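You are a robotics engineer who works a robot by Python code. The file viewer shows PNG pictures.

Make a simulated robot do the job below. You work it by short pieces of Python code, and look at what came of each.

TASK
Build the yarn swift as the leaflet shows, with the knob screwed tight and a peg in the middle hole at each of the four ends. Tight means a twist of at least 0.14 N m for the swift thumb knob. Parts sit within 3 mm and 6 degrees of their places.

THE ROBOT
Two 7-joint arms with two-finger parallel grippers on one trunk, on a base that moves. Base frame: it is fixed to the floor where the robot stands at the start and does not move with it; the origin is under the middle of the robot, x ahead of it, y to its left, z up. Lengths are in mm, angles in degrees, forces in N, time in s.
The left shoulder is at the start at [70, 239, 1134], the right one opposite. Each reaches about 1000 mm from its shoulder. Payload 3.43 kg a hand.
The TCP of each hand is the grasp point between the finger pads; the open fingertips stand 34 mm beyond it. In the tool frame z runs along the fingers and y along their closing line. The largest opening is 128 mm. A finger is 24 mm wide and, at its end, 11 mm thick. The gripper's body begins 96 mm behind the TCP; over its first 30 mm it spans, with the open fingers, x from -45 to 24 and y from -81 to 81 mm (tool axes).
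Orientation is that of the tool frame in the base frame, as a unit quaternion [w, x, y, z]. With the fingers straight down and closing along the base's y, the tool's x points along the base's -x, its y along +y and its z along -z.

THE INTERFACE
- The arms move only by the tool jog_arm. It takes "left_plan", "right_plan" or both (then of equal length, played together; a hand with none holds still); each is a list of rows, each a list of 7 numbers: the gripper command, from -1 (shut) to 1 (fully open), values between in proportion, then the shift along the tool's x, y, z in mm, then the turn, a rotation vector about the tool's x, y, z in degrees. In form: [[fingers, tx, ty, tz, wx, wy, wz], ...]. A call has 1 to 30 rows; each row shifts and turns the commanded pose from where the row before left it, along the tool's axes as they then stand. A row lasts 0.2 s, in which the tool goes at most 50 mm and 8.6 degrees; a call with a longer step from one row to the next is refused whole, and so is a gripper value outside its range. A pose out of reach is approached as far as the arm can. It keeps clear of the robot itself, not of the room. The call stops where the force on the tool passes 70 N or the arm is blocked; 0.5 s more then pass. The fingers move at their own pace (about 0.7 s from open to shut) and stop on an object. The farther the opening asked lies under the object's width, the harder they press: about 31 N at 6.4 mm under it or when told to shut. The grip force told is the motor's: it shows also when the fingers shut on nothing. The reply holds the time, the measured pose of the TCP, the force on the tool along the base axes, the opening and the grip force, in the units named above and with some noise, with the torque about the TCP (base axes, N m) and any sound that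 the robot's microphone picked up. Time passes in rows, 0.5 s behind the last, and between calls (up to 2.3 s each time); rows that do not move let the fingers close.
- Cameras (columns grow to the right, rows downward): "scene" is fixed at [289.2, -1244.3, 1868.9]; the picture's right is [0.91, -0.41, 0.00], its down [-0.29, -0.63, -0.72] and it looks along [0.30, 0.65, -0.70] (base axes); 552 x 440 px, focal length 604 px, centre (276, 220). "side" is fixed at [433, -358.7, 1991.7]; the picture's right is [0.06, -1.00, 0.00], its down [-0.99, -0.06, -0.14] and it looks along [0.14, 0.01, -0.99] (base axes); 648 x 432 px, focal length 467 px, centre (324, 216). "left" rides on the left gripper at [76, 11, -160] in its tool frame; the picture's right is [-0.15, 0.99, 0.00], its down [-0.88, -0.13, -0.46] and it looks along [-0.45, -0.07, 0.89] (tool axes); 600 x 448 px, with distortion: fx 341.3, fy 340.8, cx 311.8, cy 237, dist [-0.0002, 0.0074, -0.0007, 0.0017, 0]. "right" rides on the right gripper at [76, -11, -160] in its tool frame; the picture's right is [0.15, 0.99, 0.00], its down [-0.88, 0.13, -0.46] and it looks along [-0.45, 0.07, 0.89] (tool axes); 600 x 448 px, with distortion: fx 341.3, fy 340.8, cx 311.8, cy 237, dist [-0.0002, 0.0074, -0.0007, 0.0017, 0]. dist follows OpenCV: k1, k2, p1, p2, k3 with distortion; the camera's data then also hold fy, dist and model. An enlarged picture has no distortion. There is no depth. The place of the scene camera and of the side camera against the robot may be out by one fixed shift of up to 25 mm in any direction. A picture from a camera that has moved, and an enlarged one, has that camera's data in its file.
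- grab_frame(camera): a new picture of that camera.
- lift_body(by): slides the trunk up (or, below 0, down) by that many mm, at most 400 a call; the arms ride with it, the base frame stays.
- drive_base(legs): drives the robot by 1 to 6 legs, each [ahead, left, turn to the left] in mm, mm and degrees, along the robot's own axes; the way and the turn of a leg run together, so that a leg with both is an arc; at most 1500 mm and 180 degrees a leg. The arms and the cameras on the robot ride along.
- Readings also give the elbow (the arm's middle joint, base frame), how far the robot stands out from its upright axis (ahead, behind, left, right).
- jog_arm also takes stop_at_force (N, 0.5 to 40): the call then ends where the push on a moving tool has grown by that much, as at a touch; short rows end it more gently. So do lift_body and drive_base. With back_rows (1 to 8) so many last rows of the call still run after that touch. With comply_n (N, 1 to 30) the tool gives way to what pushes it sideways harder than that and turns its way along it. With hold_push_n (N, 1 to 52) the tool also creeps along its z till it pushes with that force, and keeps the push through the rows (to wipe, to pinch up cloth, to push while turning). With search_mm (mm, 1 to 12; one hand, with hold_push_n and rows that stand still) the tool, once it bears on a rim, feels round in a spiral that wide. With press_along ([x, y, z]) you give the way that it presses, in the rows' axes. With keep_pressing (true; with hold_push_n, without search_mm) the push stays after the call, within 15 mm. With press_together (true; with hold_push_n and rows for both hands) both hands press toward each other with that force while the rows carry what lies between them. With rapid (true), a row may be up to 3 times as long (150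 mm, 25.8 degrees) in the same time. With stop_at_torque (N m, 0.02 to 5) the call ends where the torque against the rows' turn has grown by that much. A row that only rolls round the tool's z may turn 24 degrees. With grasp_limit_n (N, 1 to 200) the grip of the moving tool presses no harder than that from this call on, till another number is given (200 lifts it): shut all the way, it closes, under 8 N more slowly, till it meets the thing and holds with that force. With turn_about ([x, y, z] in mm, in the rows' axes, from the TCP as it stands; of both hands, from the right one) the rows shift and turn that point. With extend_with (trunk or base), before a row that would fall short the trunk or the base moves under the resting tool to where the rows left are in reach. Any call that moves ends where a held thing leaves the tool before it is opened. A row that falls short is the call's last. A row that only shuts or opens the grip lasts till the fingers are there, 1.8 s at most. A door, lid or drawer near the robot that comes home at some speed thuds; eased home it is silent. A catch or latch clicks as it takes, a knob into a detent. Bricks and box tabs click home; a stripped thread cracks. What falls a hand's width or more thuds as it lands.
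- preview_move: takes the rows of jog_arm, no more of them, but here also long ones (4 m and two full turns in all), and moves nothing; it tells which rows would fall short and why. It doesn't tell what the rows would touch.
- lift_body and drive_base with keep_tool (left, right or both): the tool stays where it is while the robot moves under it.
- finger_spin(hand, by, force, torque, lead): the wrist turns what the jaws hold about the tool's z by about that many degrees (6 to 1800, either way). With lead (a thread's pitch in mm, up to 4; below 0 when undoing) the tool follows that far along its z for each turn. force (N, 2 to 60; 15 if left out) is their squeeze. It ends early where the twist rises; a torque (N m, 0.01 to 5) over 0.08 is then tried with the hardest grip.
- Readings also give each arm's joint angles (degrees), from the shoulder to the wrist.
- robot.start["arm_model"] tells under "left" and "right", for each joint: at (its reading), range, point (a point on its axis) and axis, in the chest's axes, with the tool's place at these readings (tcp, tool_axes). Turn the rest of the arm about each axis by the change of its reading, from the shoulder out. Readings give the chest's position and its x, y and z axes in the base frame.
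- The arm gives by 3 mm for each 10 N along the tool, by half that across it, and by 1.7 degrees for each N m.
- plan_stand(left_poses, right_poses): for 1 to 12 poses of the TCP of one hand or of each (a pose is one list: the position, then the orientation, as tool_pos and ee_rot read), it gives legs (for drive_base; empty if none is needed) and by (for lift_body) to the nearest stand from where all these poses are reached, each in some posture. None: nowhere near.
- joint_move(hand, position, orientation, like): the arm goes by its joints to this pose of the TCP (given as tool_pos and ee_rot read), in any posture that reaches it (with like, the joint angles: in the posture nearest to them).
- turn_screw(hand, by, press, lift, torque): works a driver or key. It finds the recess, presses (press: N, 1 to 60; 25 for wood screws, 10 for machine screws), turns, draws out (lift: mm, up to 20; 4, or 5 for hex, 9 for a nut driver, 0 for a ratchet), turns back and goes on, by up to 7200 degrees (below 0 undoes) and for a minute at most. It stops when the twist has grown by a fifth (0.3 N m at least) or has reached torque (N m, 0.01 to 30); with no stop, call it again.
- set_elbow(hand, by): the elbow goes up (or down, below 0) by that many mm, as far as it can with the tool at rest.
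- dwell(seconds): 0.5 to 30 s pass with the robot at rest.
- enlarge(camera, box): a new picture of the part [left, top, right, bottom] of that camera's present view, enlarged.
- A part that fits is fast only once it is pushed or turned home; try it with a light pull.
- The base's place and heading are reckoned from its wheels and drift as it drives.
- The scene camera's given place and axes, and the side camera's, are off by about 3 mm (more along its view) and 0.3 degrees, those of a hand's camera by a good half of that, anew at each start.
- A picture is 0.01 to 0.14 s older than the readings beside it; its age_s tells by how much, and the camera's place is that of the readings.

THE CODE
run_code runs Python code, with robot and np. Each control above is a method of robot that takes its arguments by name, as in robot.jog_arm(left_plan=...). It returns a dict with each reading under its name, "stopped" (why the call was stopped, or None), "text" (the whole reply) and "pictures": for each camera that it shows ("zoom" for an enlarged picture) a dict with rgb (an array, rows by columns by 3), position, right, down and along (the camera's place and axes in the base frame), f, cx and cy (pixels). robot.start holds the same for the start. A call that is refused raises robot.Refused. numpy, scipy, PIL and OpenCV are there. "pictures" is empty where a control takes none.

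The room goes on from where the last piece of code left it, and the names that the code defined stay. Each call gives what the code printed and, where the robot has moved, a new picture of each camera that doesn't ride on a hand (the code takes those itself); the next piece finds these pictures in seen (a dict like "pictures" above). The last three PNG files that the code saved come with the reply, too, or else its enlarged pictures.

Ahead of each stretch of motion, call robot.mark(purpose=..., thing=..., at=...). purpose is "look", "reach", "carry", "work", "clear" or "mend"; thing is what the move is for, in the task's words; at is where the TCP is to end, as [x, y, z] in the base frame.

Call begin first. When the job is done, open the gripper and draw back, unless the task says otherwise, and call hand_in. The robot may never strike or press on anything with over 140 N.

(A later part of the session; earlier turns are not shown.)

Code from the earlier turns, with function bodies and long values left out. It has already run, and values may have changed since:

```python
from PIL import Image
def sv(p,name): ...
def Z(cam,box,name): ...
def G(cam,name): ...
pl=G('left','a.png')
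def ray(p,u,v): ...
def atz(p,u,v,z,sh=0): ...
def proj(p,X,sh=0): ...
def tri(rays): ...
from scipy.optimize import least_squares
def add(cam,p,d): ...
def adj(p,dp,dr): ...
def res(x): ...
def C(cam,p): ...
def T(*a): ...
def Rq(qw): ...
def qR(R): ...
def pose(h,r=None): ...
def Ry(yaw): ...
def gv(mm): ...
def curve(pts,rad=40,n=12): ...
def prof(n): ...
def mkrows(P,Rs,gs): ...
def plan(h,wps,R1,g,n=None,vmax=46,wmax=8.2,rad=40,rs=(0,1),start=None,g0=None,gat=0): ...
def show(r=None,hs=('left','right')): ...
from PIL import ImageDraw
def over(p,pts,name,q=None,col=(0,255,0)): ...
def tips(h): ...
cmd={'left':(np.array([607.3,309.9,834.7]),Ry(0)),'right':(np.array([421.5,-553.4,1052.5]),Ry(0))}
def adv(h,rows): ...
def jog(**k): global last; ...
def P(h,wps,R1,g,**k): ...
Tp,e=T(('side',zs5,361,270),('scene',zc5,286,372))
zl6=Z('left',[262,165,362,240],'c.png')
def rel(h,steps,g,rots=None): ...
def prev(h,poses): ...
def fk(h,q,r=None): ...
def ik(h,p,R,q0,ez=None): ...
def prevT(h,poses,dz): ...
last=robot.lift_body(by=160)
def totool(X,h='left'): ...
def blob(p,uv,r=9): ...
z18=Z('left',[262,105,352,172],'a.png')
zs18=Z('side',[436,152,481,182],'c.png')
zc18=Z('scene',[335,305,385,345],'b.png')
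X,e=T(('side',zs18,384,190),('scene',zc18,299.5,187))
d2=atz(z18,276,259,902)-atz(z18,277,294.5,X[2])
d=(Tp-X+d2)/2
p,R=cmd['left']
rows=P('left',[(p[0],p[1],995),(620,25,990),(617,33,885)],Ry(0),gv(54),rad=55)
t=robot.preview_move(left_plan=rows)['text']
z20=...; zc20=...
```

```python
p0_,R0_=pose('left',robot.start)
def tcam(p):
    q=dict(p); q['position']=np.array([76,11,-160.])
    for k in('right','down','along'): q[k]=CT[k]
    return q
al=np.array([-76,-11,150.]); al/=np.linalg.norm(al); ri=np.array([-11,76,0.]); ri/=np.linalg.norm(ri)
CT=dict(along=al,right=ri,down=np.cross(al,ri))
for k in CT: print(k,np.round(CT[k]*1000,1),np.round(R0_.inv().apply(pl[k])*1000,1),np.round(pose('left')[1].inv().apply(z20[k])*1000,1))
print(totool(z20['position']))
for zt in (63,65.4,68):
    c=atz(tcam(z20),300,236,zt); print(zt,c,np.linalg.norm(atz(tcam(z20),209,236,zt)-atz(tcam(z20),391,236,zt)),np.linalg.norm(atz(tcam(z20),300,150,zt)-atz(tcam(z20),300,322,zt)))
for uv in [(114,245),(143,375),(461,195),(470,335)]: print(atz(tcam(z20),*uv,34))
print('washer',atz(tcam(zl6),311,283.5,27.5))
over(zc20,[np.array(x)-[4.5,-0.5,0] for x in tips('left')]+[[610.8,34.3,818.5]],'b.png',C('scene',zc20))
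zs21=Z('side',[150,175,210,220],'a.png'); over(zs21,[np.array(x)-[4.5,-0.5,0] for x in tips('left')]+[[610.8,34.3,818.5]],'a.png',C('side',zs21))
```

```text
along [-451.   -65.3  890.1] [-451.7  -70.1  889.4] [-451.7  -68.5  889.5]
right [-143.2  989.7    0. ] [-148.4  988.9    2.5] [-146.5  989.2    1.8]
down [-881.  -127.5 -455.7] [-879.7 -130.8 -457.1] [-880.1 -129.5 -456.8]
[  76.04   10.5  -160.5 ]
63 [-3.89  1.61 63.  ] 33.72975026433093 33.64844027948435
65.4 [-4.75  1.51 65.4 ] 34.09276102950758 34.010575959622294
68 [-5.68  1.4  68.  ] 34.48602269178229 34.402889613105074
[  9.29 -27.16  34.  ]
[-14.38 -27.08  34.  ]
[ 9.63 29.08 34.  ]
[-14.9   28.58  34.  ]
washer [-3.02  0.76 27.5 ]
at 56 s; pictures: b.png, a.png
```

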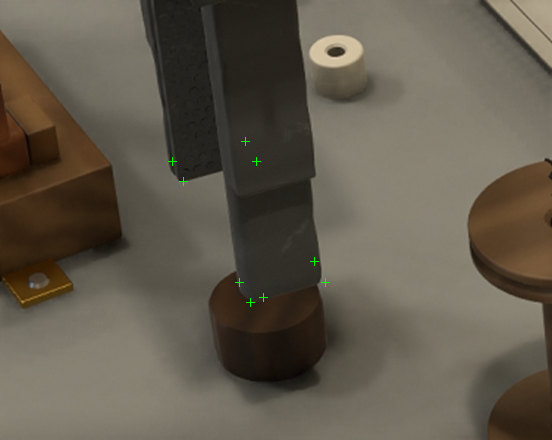

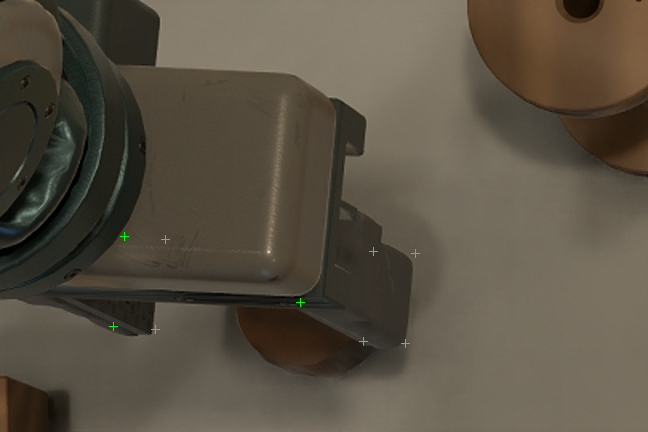

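```python
jog(left_plan=rel('left',[(0.8,0.3,-9),(1.0,0.3,-17),(0.3,0,-14),(0,0,-7)],gv(54))); show(hs=['left'])
z21=Z('left',[235,160,395,280],'c.png')
```

```text
t 57.2 stopped: None
left [614.8  32.8 836.2] rot [ 0.11  0.23 -0.11] F [-0.3, -0.2, -0.3] T [0.03, 0.04, -0.01] open 54.6 grip 0.1 J [71.4, 81.2, -105.0, 102.4, 79.0, -58.3, 25.4]
at 57 s; pictures: scene, side, c.png
```

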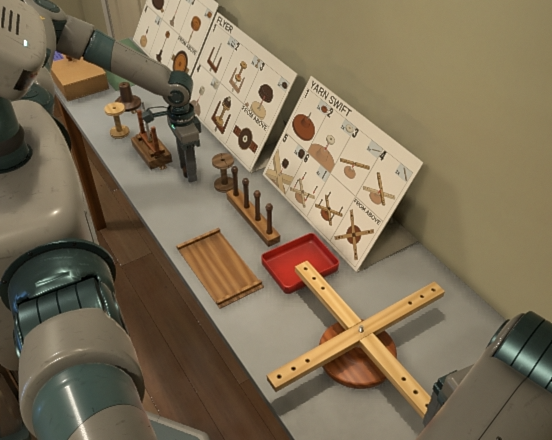

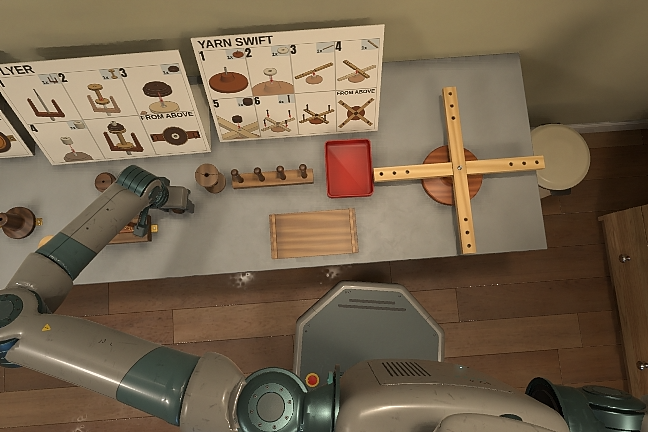

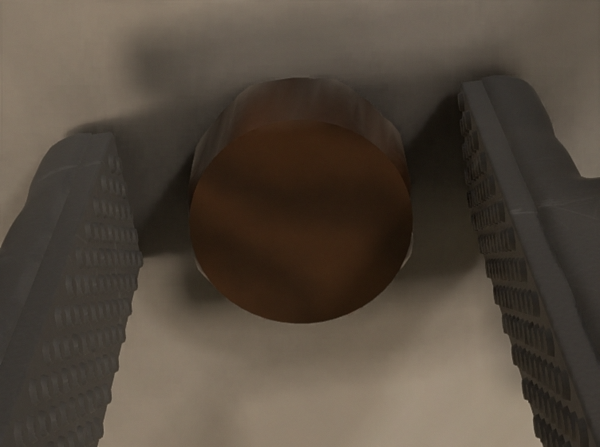

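```python
for zt in (16,17.7,19):
    a=atz(tcam(z21),301,120,zt); b=atz(tcam(z21),301,323,zt); print(zt,(a+b)/2,np.linalg.norm(atz(tcam(z21),190,222,zt)-atz(tcam(z21),412,222,zt)),np.linalg.norm(a-b))
c=(atz(tcam(z21),301,120,17.7)+atz(tcam(z21),301,323,17.7))/2
if abs(c[0]+2.4)<1.3:
    jog(left_plan=[[-1,0,0,0,0,0,0]]); show(hs=['left'])
    z22=Z('left',[235,160,395,280],'c.png')
```

```text
16 [-3.14  1.48 16.  ] 33.71782080612364 33.79990453868761
17.7 [-3.91  1.39 17.7 ] 34.04350430254643 34.12638088934538
19 [-4.49  1.32 19.  ] 34.29255638804621 34.37603927514251
at 57 s; pictures: none, as the robot has not moved
```

```python
jog(left_plan=rel('left',[(1.3,0.4,0.3)],gv(44))+[[-1,0,0,0,0,0,0]]); show(hs=['left'])
z22=Z('left',[235,160,395,280],'c.png')
print(cmd['left'][0])
print(prev('left',[((617,33,990),0),((737,-660,990),70),((737,-671.5,940),70),((737,-671.5,930),-30),((737,-671.5,930),-130),((737,-671.5,930),-240)]))
```

```text
t 58.2 stopped: None
left [616.3  32.  837.7] rot [ 0.    0.34 -0.  ] F [-0.8, -1.0, -0.1] T [-0.02, -0.02, 0.0] open 34.7 grip 30.6 J [71.4, 81.0, -104.8, 102.1, 79.2, -58.5, 25.1]
[620.4  34.  838.3]
every row is in reach
at 58 s; pictures: scene, side, c.png
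```

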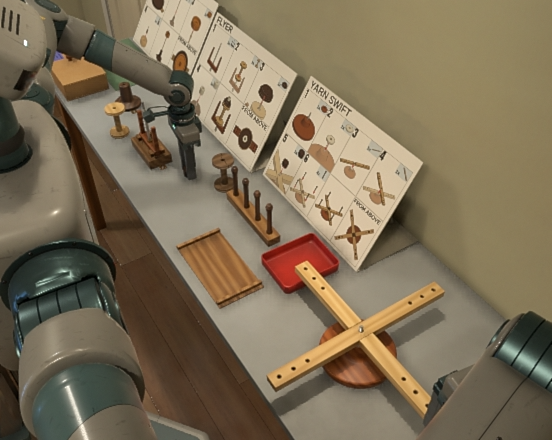

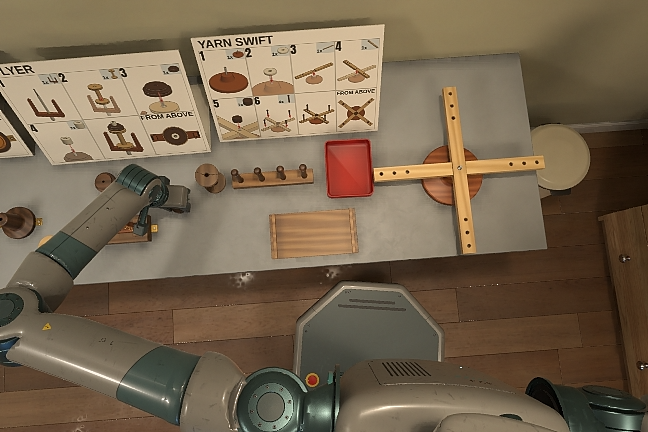

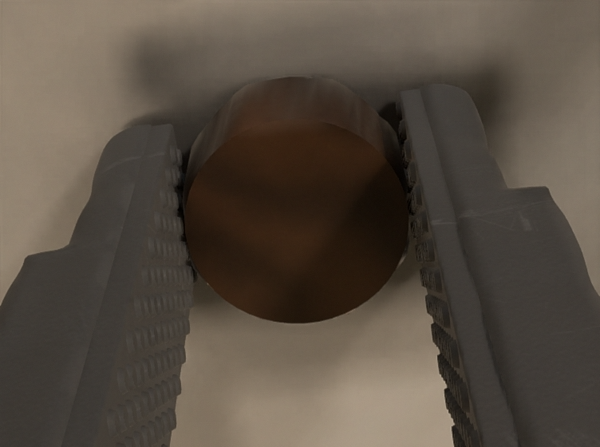

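```python
p,R=cmd['left']
rows=P('left',[(p[0],p[1],995),(725,-560,990),(738,-640,965)],Ry(0),-1,rad=55)
t=robot.preview_move(left_plan=rows)['text']; print(len(rows),t)
if t.startswith('every'):
    robot.mark(purpose='carry',thing='swift thumb knob',at=[736,-671.5,938])
    jog(left_plan=rows); show(hs=['left'])
    z23=Z('left',[235,160,375,265],'c.png')
    zs23=Z('side',[436,148,481,178],'a.png'); zc23=Z('scene',[325,285,390,337],'b.png')
```

```text
21 every row is in reach
t 63.6 stopped: None
left [ 735.7 -638.7  964.1] rot [0.11 0.   0.11] F [-0.7, 0.4, -0.5] T [0.01, 0.0, -0.01] open 34.7 grip 30.7 J [82.1, 3.5, -93.9, 88.3, 82.0, -85.3, 86.1]
at 64 s; pictures: scene, side, c.png, a.png, b.png
```

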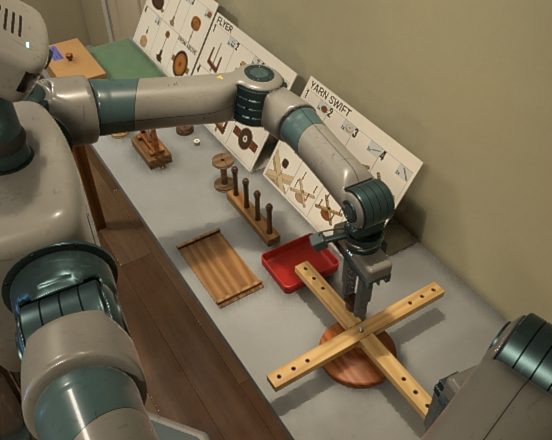

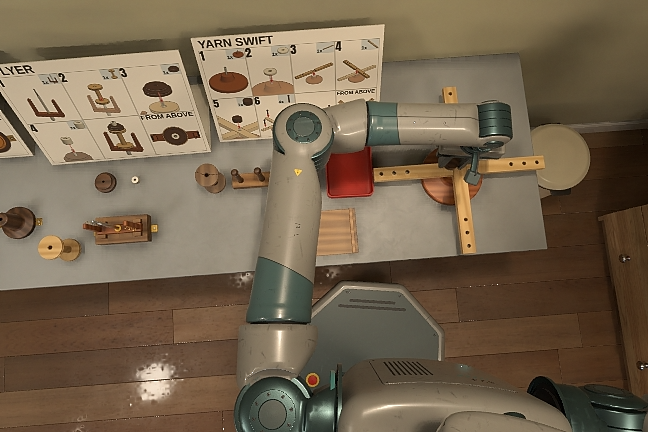

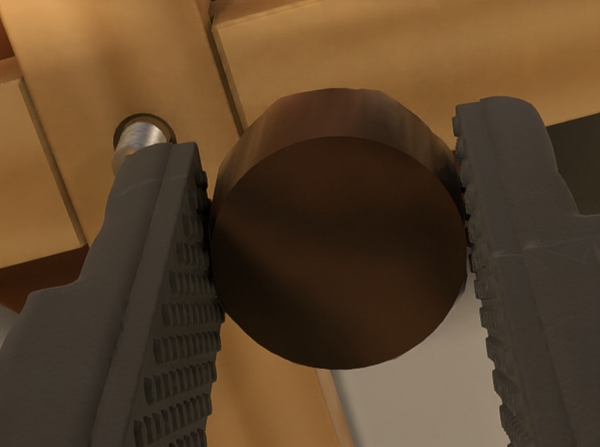

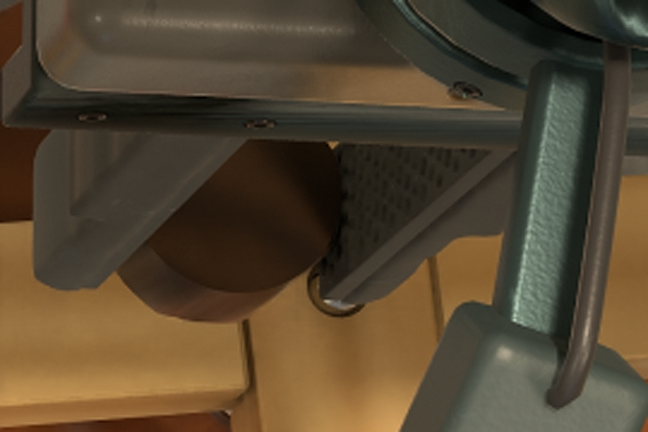

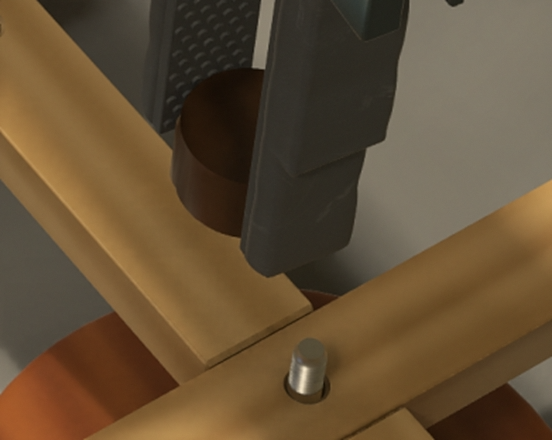

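```python
def fitc(views,r,X0,fitr=False):
    def f(x):
        rr=x[3] if fitr else r
        return [np.linalg.norm((atz(q,u,v,x[2])-x[:3])[:2])-rr for q,pts in views for u,v in pts]
    s=least_squares(f,list(X0)+([r] if fitr else [])); return s.x,np.round(s.fun,2)
def circ(p,q,cs,name,gam=1.0):
    a=(255*(np.asarray(p['rgb'])/255.)**gam).astype(np.uint8); im=Image.fromarray(a); d=ImageDraw.Draw(im)
    for c,r in cs:
        for t in np.linspace(0,2*np.pi,60):
            u,v=proj(q,np.array(c)+[r*np.cos(t),r*np.sin(t),0]); d.point([u,v],fill=(0,255,0))
    im.save(name)
K,e=fitc([(C('side',zs23),[(146,238),(178,276),(237,293),(300,270),(340,190),(328,146)]),(C('scene',zc23),[(180,125),(197,86),(240,68),(260,69),(200,165),(245,182)])],17,[736,-639,946]); print(K,e,Tp-K)
print(atz(C('scene',zc23),310.5,349,902),Tp)
circ(zs23,C('side',zs23),[(K,17),(K-[0,0,20],17.5),(Tp-[0,0,15],5.5)],'a.png',.6)
circ(zc23,C('scene',zc23),[(K,17),(K-[0,0,20],17.5),(Tp,3)],'b.png',.6)
k=(atz(tcam(z23),339,136,17.5)+atz(tcam(z23),339,369,17.5))/2
h=atz(tcam(z23),144,143,17.5+K[2]-887); print(k,h,pose('left')[1].apply(h-k))
```

```text
[ 736.61 -637.06  946.18] [-0.25  0.34  0.16 -0.31  0.07  0.09 -0.09 -0.25  0.05 -0.04  0.44 -0.47] [  0.03 -33.35 -44.19]
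[ 736.83 -670.8   902.  ] [ 736.64 -670.41  901.99]
[-3.64  0.79 17.5 ] [ -4.05 -32.82  76.68] [  0.47 -33.49 -59.24]
at 64 s; pictures: a.png, b.png
```

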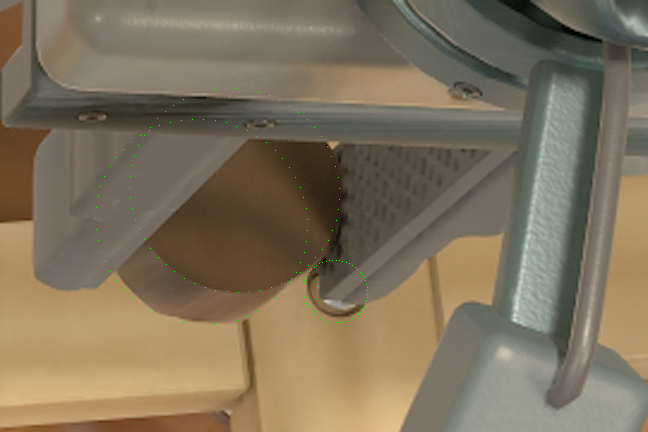

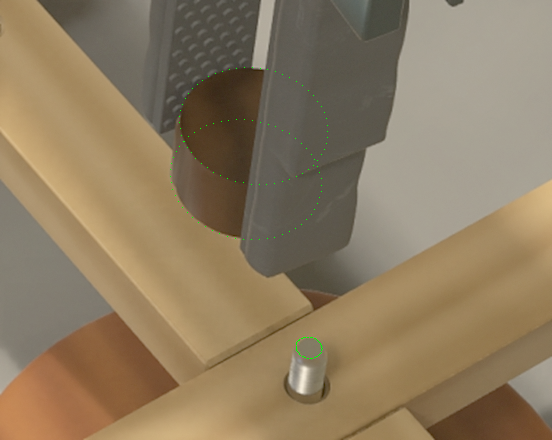

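```python
jog(left_plan=rel('left',[(0,-8,-2),(0.2,-14,-6),(0,-9,-7),(0,-2.5,-4),(0,0,-2)],-1)); show(hs=['left'])
zs24=Z('side',[436,148,481,178],'a.png'); zc24=Z('scene',[335,300,385,340],'b.png')
K2=np.array([Tp[0],Tp[1],K[2]-21])
circ(zs24,C('side',zs24),[(K2,17),(K2-[0,0,20],17.5)],'a.png',.6)
circ(zc24,C('scene',zc24),[(K2,17),(K2-[0,0,20],17.5)],'b.png',.6)
```

```text
t 65.0 stopped: None
left [ 736.3 -671.8  944.8] rot [0.11 0.   0.11] F [0.5, 0.0, 0.5] T [0.02, 0.02, 0.03] open 34.7 grip 30.9 J [80.2, -1.4, -94.4, 82.2, 80.6, -84.4, 85.1]
at 65 s; pictures: scene, side, a.png, b.png
```

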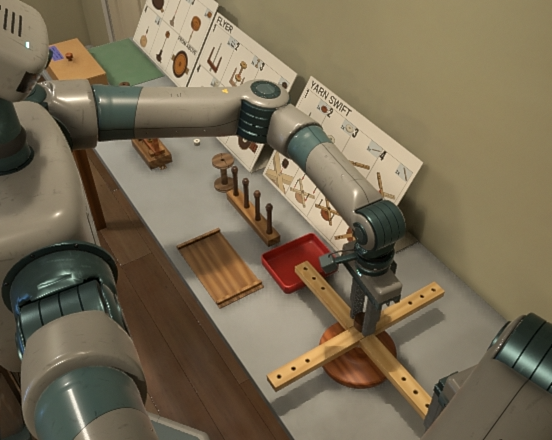

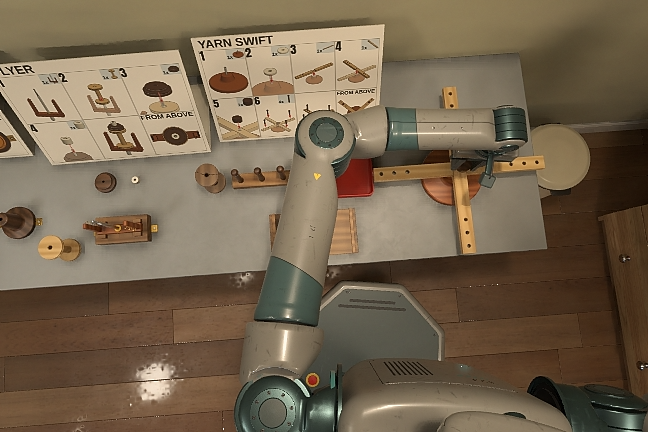

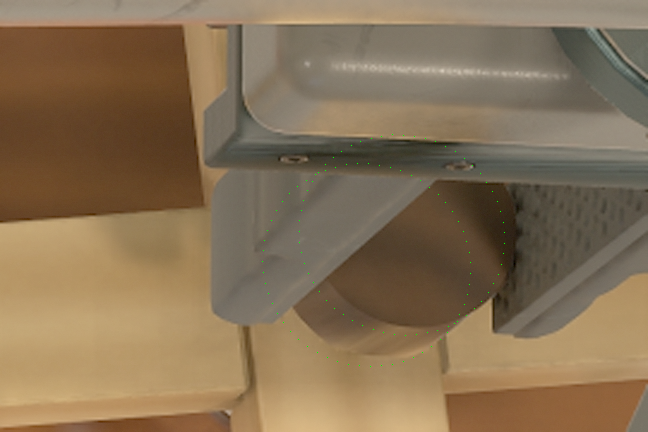

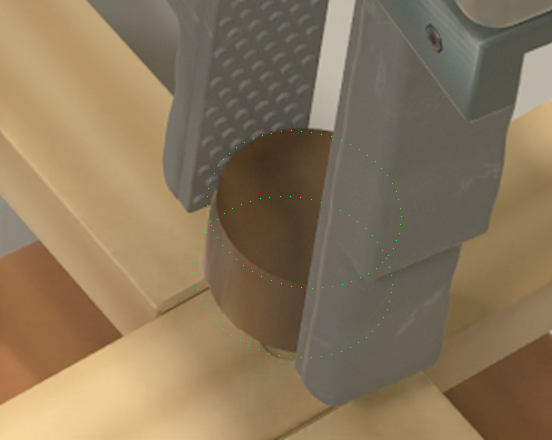

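```python
K3,e=fitc([(C('side',zs24),[(326,282),(360,314),(412,328),(470,310),(515,230),(503,186)]),(C('scene',zc24),[(217,196),(238,153),(296,129),(330,131),(245,256),(308,285)])],17,K2); print(K3,e,Tp-K3)
```

```text
[ 737.72 -671.39  926.55] [ 0.19  0.36  0.24 -0.1   0.23  0.01 -0.18 -0.22 -0.03  0.14 -0.26 -0.04] [ -1.08   0.98 -24.55]
at 65 s; pictures: none, as the robot has not moved
```

```python
r=jog(left_plan=rel('left',[(-1.1,0.9,-1.5)]+[(0,0,-1.5)]*8,-1),stop_at_force=4); print(r['text'])
zs25=Z('side',[436,148,481,178],'a.png'); zc25=Z('scene',[335,305,385,345],'b.png')
K2=np.array([Tp[0],Tp[1],K3[2]+pose('left')[0][2]-944.8]); print(K2)
circ(zs25,C('side',zs25),[(K2,17),(K2-[0,0,20],17.5)],'a.png',.6)
circ(zc25,C('scene',zc25),[(K2,17),(K2-[0,0,20],17.5)],'b.png',.6)
```

```text
t: 67.6
left_tool_pos: [736.5, -672.4, 931.4]
left_ee_rot: [0.001, -0.001, 1.0, 0.001]
left_force: [3.4, 0.3, 1.0]
left_ft_torque: [0.03, -0.06, -0.01]
left_opening: 34.7
left_grasp_force: 31.1
left_joint angles: [79.1, -1.3, -95.0, 82.0, 79.6, -83.7, 85.1]
left_elbow: [669.6, -338.4, 1210.2]
right_tool_pos: [593.4, -1087.6, 1212.1]
right_ee_rot: [-0.002, 0.005, 1.0, 0.001]
right_force: [-0.4, -0.3, -0.7]
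right_ft_torque: [0.04, -0.01, -0.01]
right_opening: 127.8
right_grasp_force: 0.1
right_joint angles: [4.1, 107.6, 5.1, 111.5, 109.7, -91.9, 22.0]
right_elbow: [263.5, -1179.1, 1428.6]
left joints allow a turn about the tool's z of: [250.0, -90.0]
trunk travel left (down, up): [-775.0, 165.0]
robot x, y, heading: [176.8, -530.5, -0.6]
stands out: [604.0, 299.0, 299.0, 730.0]
chest position: [183.4, -534.6, 1294.5]
chest axes: [[0.9999, -0.0103, -0.0037], [0.0103, 0.9999, 0.0024], [0.0037, -0.0025, 1.0]]
stopped in row 9 (left hand): the force on the tool changed by as much as was asked; the commanded pose now lies on the row's line, as far along as the tool got
[ 736.64 -670.41  913.15]
at 68 s; pictures: scene, side, a.png, b.png
```

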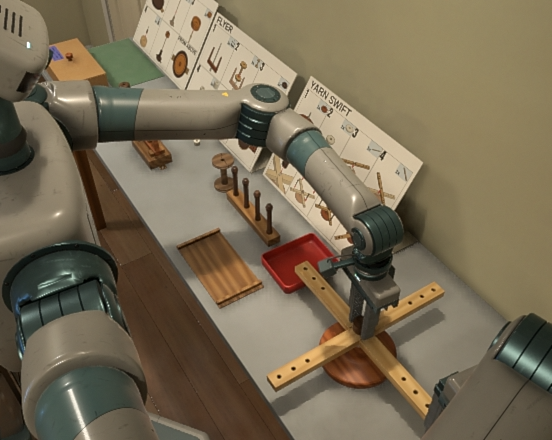

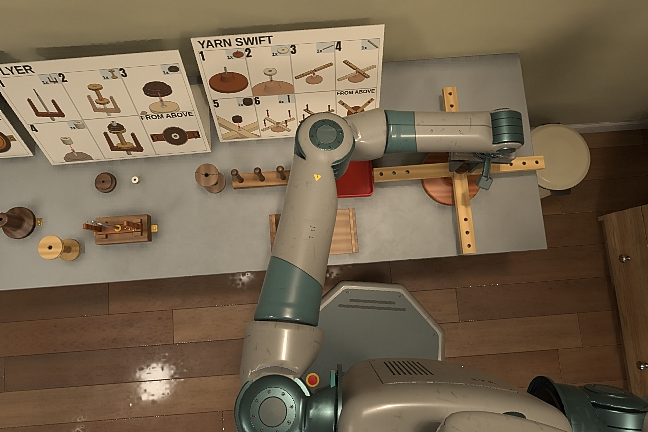

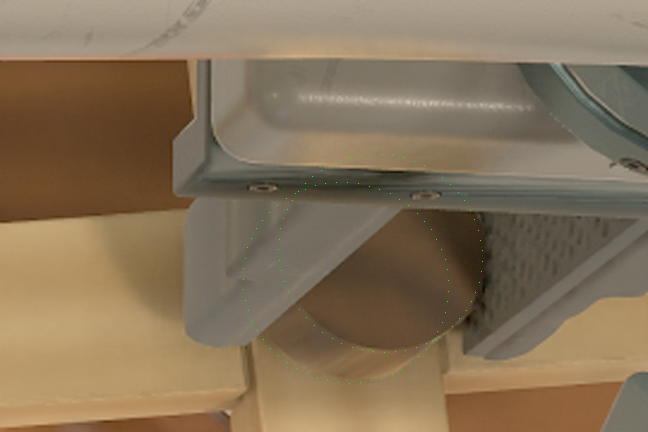

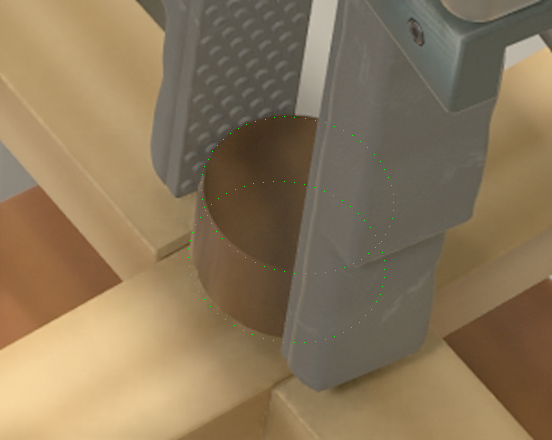

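```python
robot.mark(purpose='work',thing='swift thumb knob',at=[737.5,-672.4,926])
rows=[[-1,-0.3,0,0,0,0,0],[-1,0,0,0,0,0,8]]+[[-1,0,0,0,0,0,20]]*11+[[-1,0,0,0,0,0,10]]
try:
    r=jog(left_plan=rows,hold_push_n=5,stop_at_torque=0.12,turn_about=[-1.0,0,0]); print(r['text'])
except robot.Refused as e: print('refused',e)
show(hs=['left'])
zs26=Z('side',[406,128,511,198],'a.png'); zc26=Z('scene',[335,305,385,345],'b.png'); z26=Z('left',[235,160,375,265],'c.png')
```

```text
t: 71.5
left_tool_pos: [739.3, -674.1, 931.0]
left_ee_rot: [0.0, 0.877, -0.481, 0.001]
left_force: [1.8, 0.5, 5.7]
left_ft_torque: [0.01, 0.0, 0.01]
left_opening: 34.7
left_grasp_force: 30.4
left_joint angles: [82.2, -2.0, -99.4, 81.3, 83.4, -79.7, -152.3]
left_elbow: [674.8, -342.4, 1232.7]
right_tool_pos: [593.0, -1087.5, 1212.3]
right_ee_rot: [-0.002, 0.005, 1.0, 0.001]
right_force: [0.2, 0.4, 0.6]
right_ft_torque: [-0.01, -0.01, -0.02]
right_opening: 127.8
right_grasp_force: 0.0
right_joint angles: [4.1, 107.6, 5.1, 111.5, 109.7, -91.8, 22.0]
right_elbow: [263.5, -1179.1, 1428.6]
left joints allow a turn about the tool's z of: [10.0, -340.0]
trunk travel left (down, up): [-775.0, 165.0]
robot x, y, heading: [176.7, -530.6, -0.6]
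stands out: [628.0, 299.0, 299.0, 730.0]
chest position: [182.9, -534.6, 1294.6]
chest axes: [[0.9999, -0.0103, -0.0033], [0.0104, 0.9999, 0.0024], [0.0033, -0.0024, 1.0]]
t 71.5 stopped: None
left [ 739.3 -674.1  931. ] rot [122.51  -0.1   -0.06] F [1.8, 0.5, 5.7] T [0.01, 0.0, 0.01] open 34.7 grip 30.4 J [82.2, -2.0, -99.4, 81.3, 83.4, -79.7, -152.3]
at 71 s; pictures: scene, side, a.png, b.png, c.png
```

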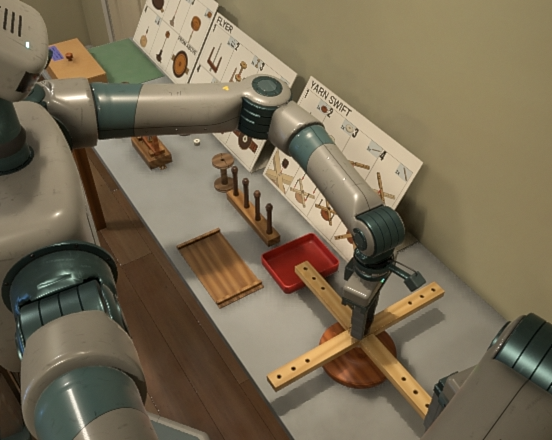

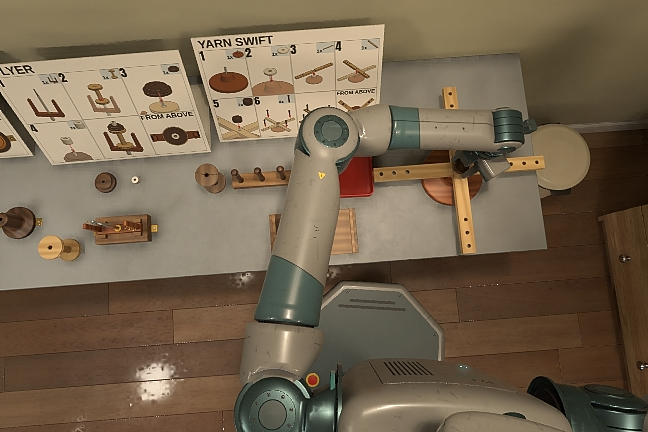

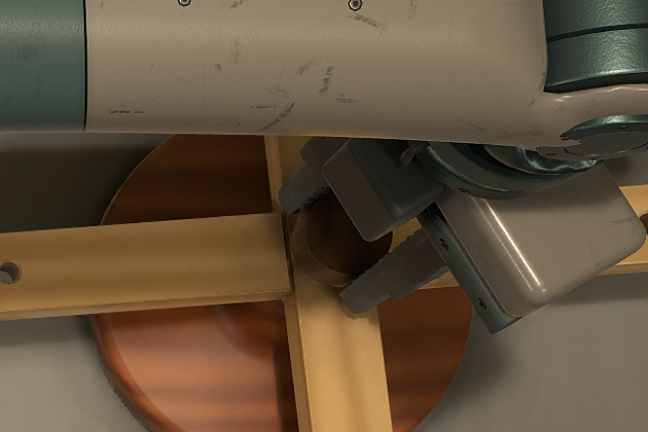

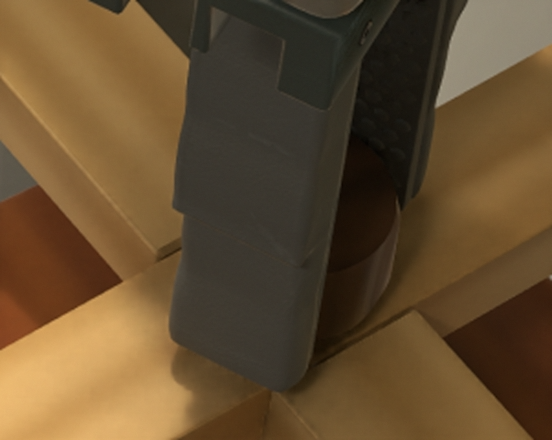

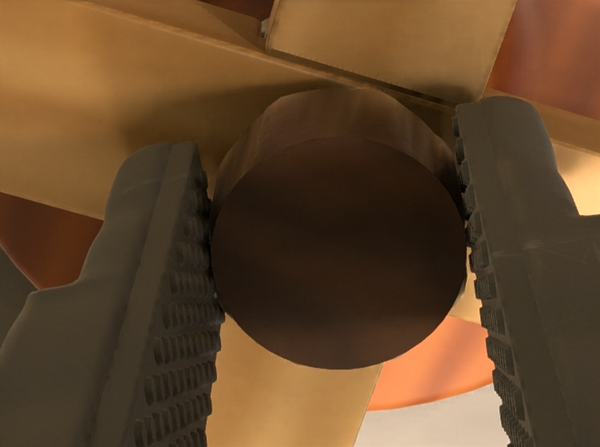

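```python
def roll(tot,g,step=23.5):
    s=np.sign(tot); n=int(np.ceil((abs(tot)-24)/step)); mid=(abs(tot)-24)/n
    return [[g,0,0,0,0,0,float(s*a)] for a in [12]+[mid]*n+[12]]
go=gv(47)
rows=[[go,0,0,0,0,0,0],[go,-1.1,0,0,0,0,-6]]+roll(-310,go)
r=jog(left_plan=rows); show(hs=['left'])
zs27=Z('side',[436,148,481,178],'a.png'); zc27=Z('scene',[335,305,385,345],'b.png'); z27=Z('left',[235,160,375,265],'c.png')
K2=np.array([Tp[0],Tp[1],913])
circ(zs27,C('side',zs27),[(K2,17),(K2-[0,0,20],17.5)],'a.png',.6)
circ(zc27,C('scene',zc27),[(K2,17),(K2-[0,0,20],17.5)],'b.png',.6)
circ(z27,tcam(z27),[((-2.4,0.8,17.5),17)],'c.png',.6)
```

```text
t 75.9 stopped: None
left [ 737.2 -671.9  929.2] rot [78.23  0.18 -0.14] F [0.6, -0.6, 0.3] T [0.04, -0.01, -0.03] open 47.0 grip 0.0 J [65.8, -2.2, -76.7, 81.5, 63.6, -99.0, 157.5]
at 76 s; pictures: scene, side, a.png, b.png, c.png
```

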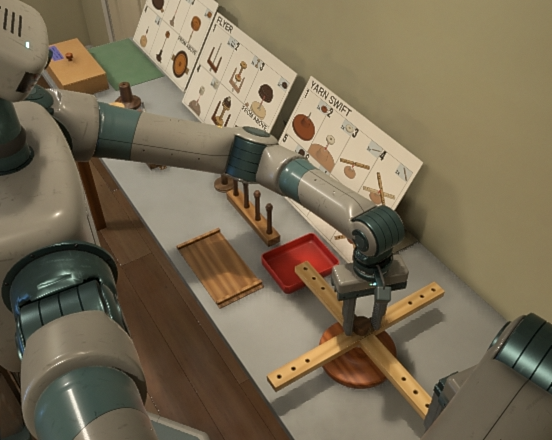

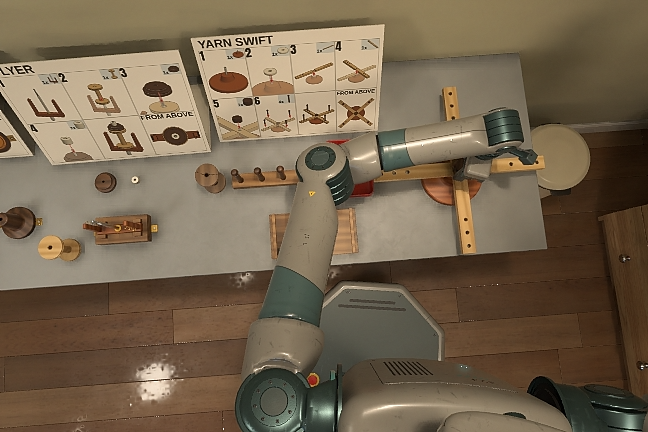

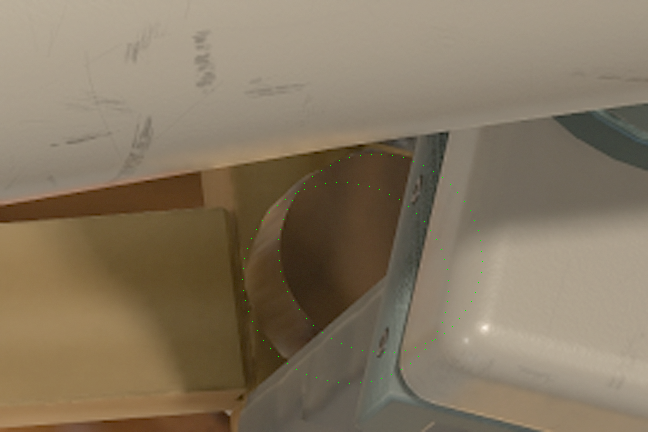

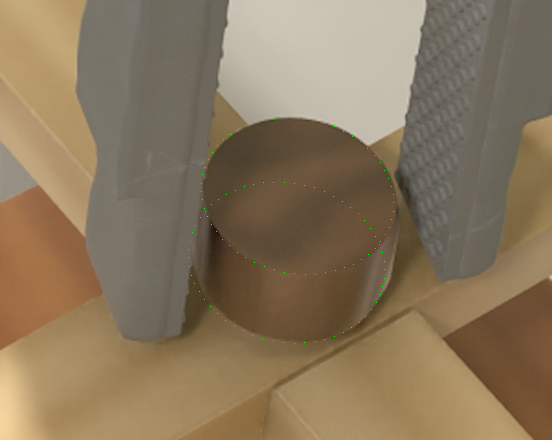

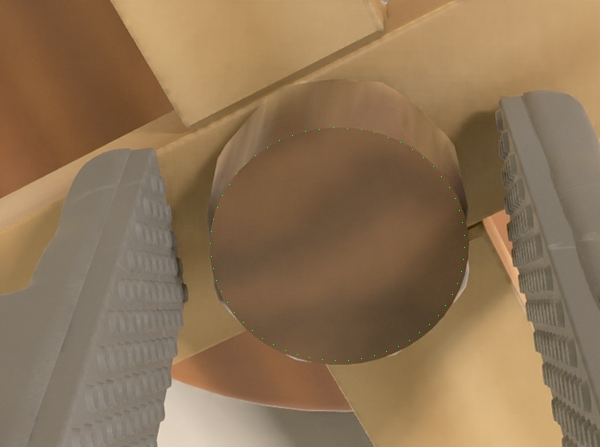

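```python
print(fitc([(C('side',zs25),[(299,303),(335,336),(385,349),(440,333),(485,250),(473,210)]),(C('scene',zc25),[(204,186),(227,139),(292,115),(318,117),(232,242),(292,270)])],17,K2))
print(fitc([(C('side',zs27),[(281,250),(298,196),(380,153),(412,157),(320,329),(292,297)]),(C('scene',zc27),[(203,187),(227,141),(292,117),(397,203),(232,245),(305,274)])],17,K2))
r=jog(left_plan=[[-1,0,0,0,0,0,0]]+roll(312,-1,21),hold_push_n=5,stop_at_torque=0.12); print(r['text'].split('\n')[-1]); show(hs=['left'])
zs28=Z('side',[436,148,481,178],'a.png'); zc28=Z('scene',[335,305,385,345],'b.png'); z28=Z('left',[235,160,375,265],'c.png')
circ(zs28,C('side',zs28),[(K2,17),(K2-[0,0,20],17.5)],'a.png',.6)
circ(zc28,C('scene',zc28),[(K2,17),(K2-[0,0,20],17.5)],'b.png',.6)
```

```text
(array([ 737.15, -670.49,  913.72]), array([ 0.03,  0.17,  0.14, -0.  ,  0.16, -0.16,  0.01, -0.32, -0.05,  0.2 , -0.11, -0.1 ]))
(array([ 736.88, -670.68,  913.29]), array([-0.04, -0.32, -0.14,  0.12,  0.3 ,  0.34,  0.02, -0.34,  0.12,  0.2 , -0.22, -0.13]))
chest axes: [[0.9999, -0.0104, -0.0028], [0.0104, 0.9999, 0.0024], [0.0028, -0.0024, 1.0]]
t 81.5 stopped: None
left [ 736.1 -671.1  928. ] rot [126.51   0.15  -0.05] F [-2.9, 0.3, 3.4] T [0.04, 0.03, 0.03] open 34.9 grip 31.2 J [79.5, -1.4, -96.1, 81.2, 80.5, -82.5, -149.0]
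at 81 s; pictures: scene, side, c.png, a.png, b.png
```

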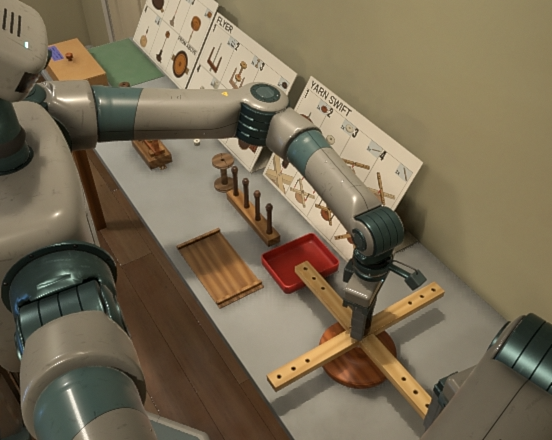

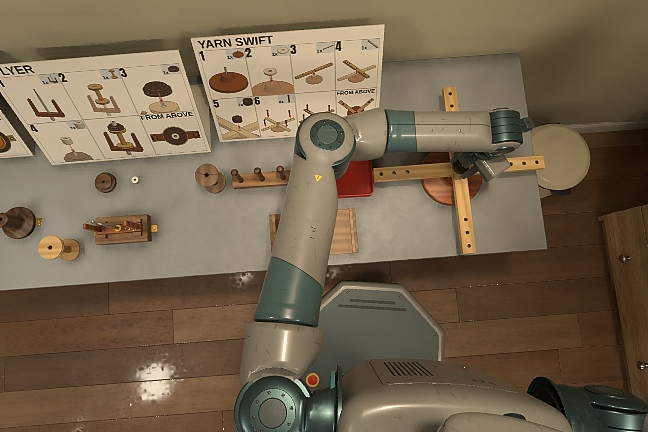

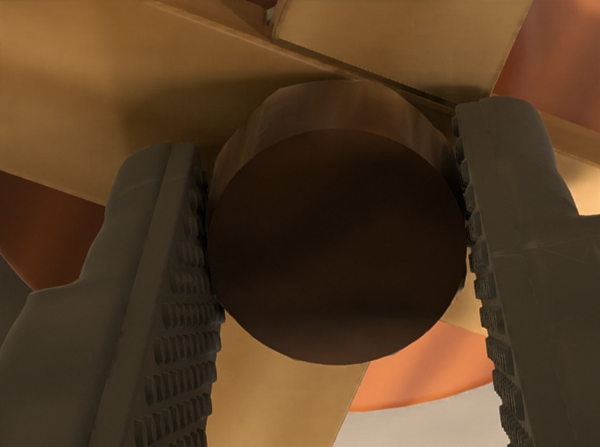

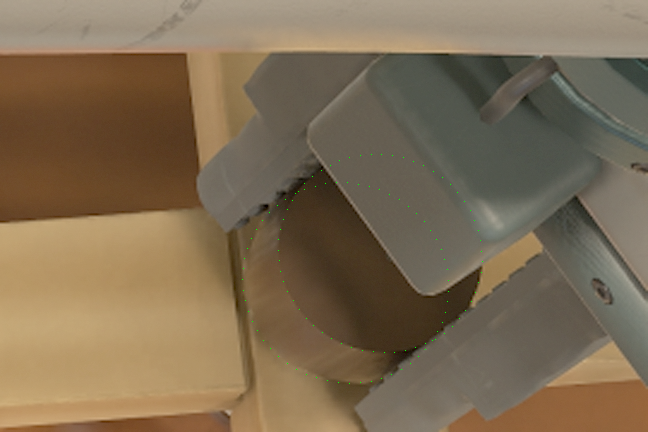

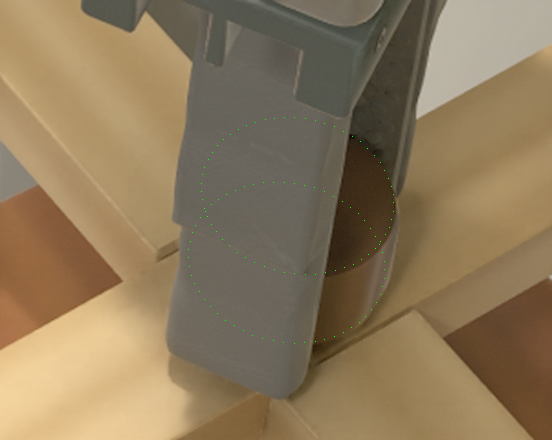

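```python
def back(dx=0,dy=0):
    R=cmd['left'][1]; d=R.inv().apply([dx,dy,0])
    jog(left_plan=[[go,0,0,0,0,0,0],[go,float(d[0]),float(d[1]),0,0,0,-6]]+roll(-306,go)); show(hs=['left'])
def look(z):
    global zsK,zcK,zlK
    zsK=Z('side',[436,148,481,178],'a.png'); zcK=Z('scene',[335,305,385,345],'b.png'); zlK=Z('left',[235,160,375,265],'c.png')
    K2=np.array([736.9,-670.7,z])
    circ(zsK,C('side',zsK),[(K2,17),(K2-[0,0,20],17.5)],'a.png',.6)
    circ(zcK,C('scene',zcK),[(K2,17),(K2-[0,0,20],17.5)],'b.png',.6)
    circ(zlK,tcam(zlK),[((-2.4,0.8,17.5),17)],'c.png',.6)
back(); look(912.2)
```

```text
t 86.4 stopped: None
left [ 737.3 -671.3  924.5] rot [78.23  0.03 -0.32] F [1.0, 0.0, -1.0] T [0.01, 0.03, 0.02] open 47.0 grip 0.0 J [57.1, -4.9, -64.8, 81.6, 51.2, -107.9, 151.2]
at 86 s; pictures: scene, side, a.png, b.png, c.png
```

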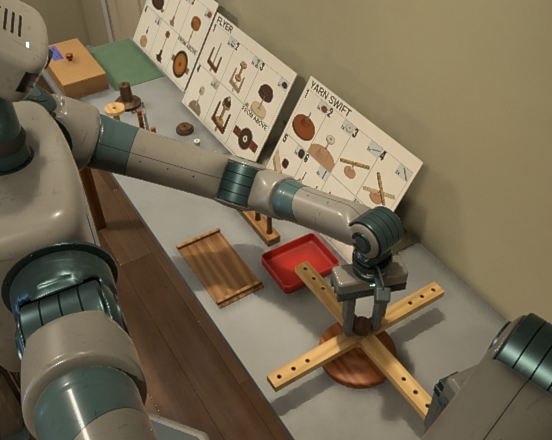

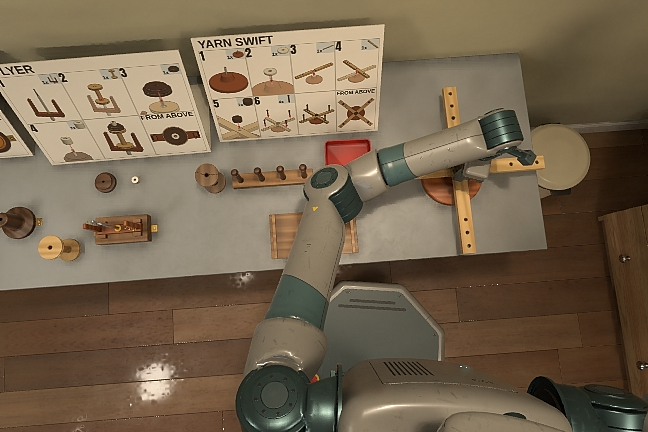

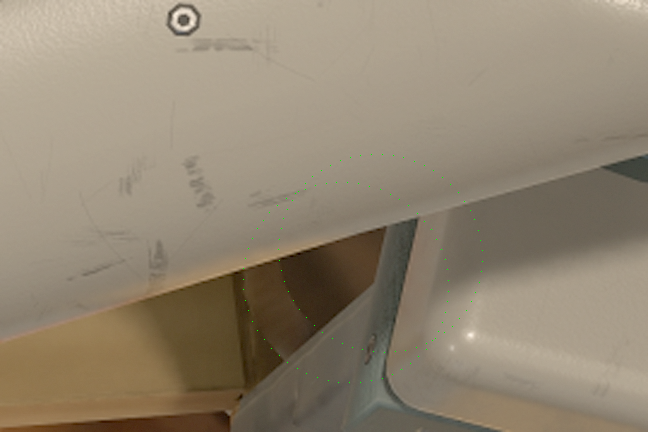

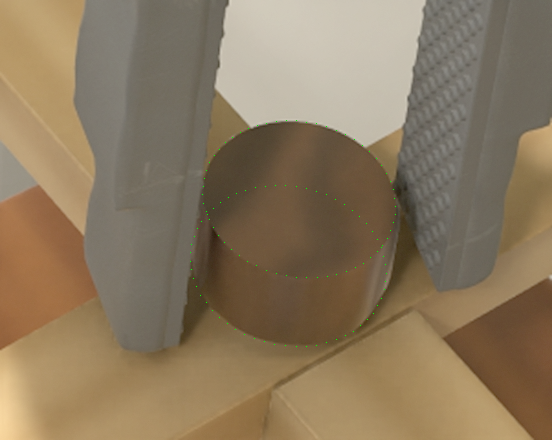

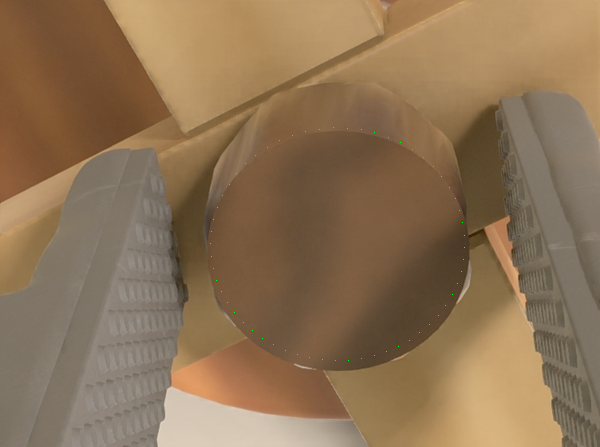

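```python
def fwd(a,tq=0.1):
    r=jog(left_plan=[[-1,0,0,0,0,0,0]]+[[g,x,y,z+w*1.25/360,a_,b_,w] for g,x,y,z,a_,b_,w in roll(a,-1,20)],stop_at_torque=tq); show(hs=['left']); print(last['left_elbow']); return r
def back(a,d=(0,0,0)):
    R=cmd['left'][1]; d=R.inv().apply(d)
    jog(left_plan=[[go,0,0,0,0,0,0],[go,float(d[0]),float(d[1]),float(d[2]),0,0,-6]]+roll(-(a-6),go)); show(hs=['left']); print(last['left_elbow'])
try:
    r=jog(left_plan=[[gv(42),0,0,-2.5,0,0,0],[-1,0,0,0,0,0,0]]+roll(310,-1,21),stop_at_torque=0.1); show(hs=['left']); print(last['left_elbow'])
    if not r['stopped']:
        back(280,(0,0,-1.1)); look(911.1)
except robot.Refused as e: print(e)
```

```text
t 90.9 stopped: None
left [ 736.4 -671.1  926.3] rot [128.05   0.16   0.2 ] F [-3.3, 0.6, 0.5] T [0.05, 0.08, 0.03] open 34.8 grip 30.2 J [79.5, -1.5, -96.3, 81.3, 80.4, -82.6, -147.2]
[673.5, -343.2, 1214.2]
t 94.9 stopped: None
left [ 737.4 -672.3  926.3] rot [48.16  0.31 -0.14] F [-0.2, -0.1, 0.5] T [-0.02, -0.01, 0.01] open 46.6 grip 0.0 J [63.1, -3.1, -73.1, 81.1, 60.0, -101.9, 125.6]
[634.2, -352.0, 1110.9]
at 95 s; pictures: scene, side, a.png, b.png, c.png
```

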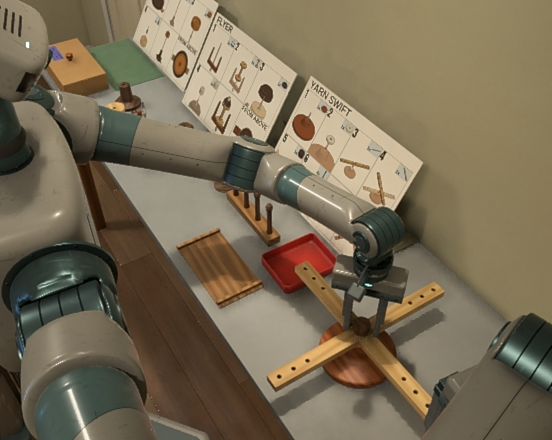

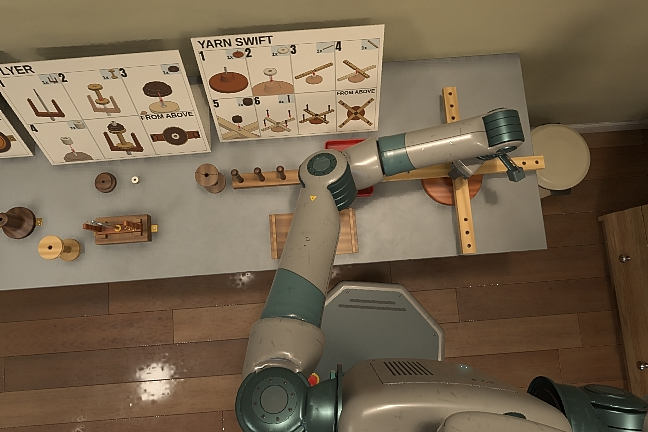

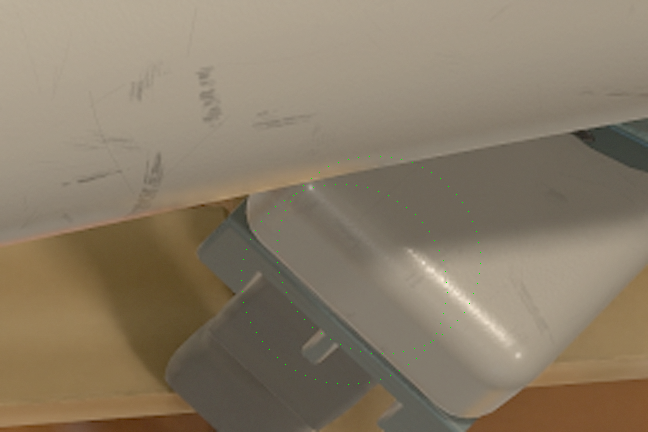

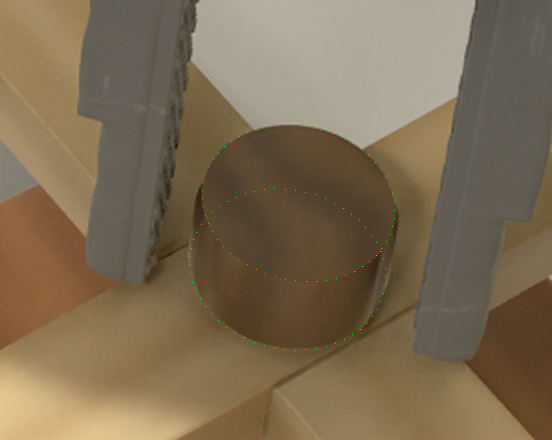

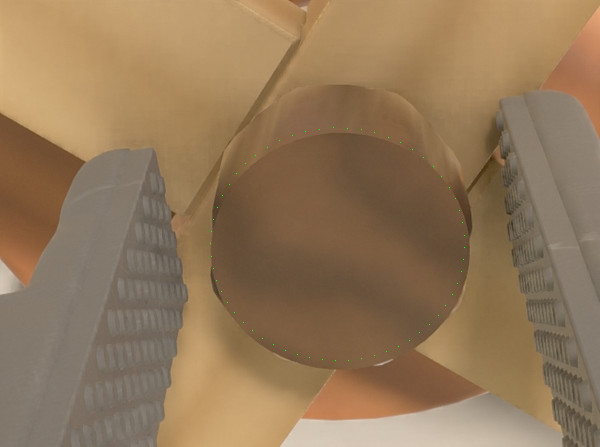

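```python
zk=911.1
for i in range(2):
    r=fwd(290)
    if r['stopped']: print(r['text']); break
    zk-=1.0
    back(290)
look(zk)
```

```text
t 99.1 stopped: None
left [ 738.  -671.7  926.3] rot [118.25   0.37  -0.18] F [0.3, -2.6, 2.2] T [-0.19, 0.17, 0.03] open 34.8 grip 30.8 J [80.4, -1.5, -97.7, 81.1, 81.8, -80.9, -157.2]
[669.9, -340.6, 1219.3]
t 103.2 stopped: None
left [ 738.1 -671.6  926.3] rot [48.41 -0.05 -0.1 ] F [-0.6, 0.0, 0.3] T [-0.03, 0.0, 0.0] open 46.7 grip 0.1 J [63.5, -2.8, -73.9, 81.4, 60.4, -101.3, 126.3]
[635.7, -347.2, 1114.6]
t 107.4 stopped: stopped in row 17 (left hand): the torque grew by the amount asked; the commanded pose is now the measured one
left [ 736.2 -670.4  924.7] rot [131.23  -0.09   0.21] F [-2.2, -0.5, 0.5] T [0.05, -0.12, -0.15] open 34.3 grip 30.7 J [80.0, -1.6, -97.2, 81.3, 80.7, -81.8, -144.0]
[668.8, -342.3, 1219.1]
t: 107.4
left_tool_pos: [736.2, -670.4, 924.7]
left_ee_rot: [-0.002, 0.911, -0.413, 0.0]
left_force: [-2.2, -0.5, 0.5]
left_ft_torque: [0.05, -0.12, -0.15]
left_opening: 34.3
left_grasp_force: 30.7
left_joint angles: [80.0, -1.6, -97.2, 81.3, 80.7, -81.8, -144.0]
left_elbow: [668.8, -342.3, 1219.1]
right_tool_pos: [593.0, -1087.8, 1212.4]
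right_ee_rot: [-0.002, 0.005, 1.0, 0.001]
right_force: [-0.2, -0.6, 0.3]
right_ft_torque: [0.0, 0.02, -0.05]
right_opening: 127.8
right_grasp_force: 0.1
right_joint angles: [4.0, 107.7, 5.2, 111.5, 109.8, -91.8, 22.0]
right_elbow: [265.5, -1179.2, 1429.4]
left joints allow a turn about the tool's z of: [20.0, -330.0]
trunk travel left (down, up): [-775.0, 165.0]
robot x, y, heading: [176.7, -530.5, -0.6]
stands out: [624.0, 299.0, 299.0, 731.0]
chest position: [182.5, -534.6, 1294.1]
chest axes: [[0.9999, -0.0104, -0.0031], [0.0104, 0.9999, 0.0027], [0.0031, -0.0027, 1.0]]
stopped in row 17 (left hand): the torque grew by the amount asked; the commanded pose is now the measured one
at 107 s; pictures: scene, side, a.png, b.png, c.png
```

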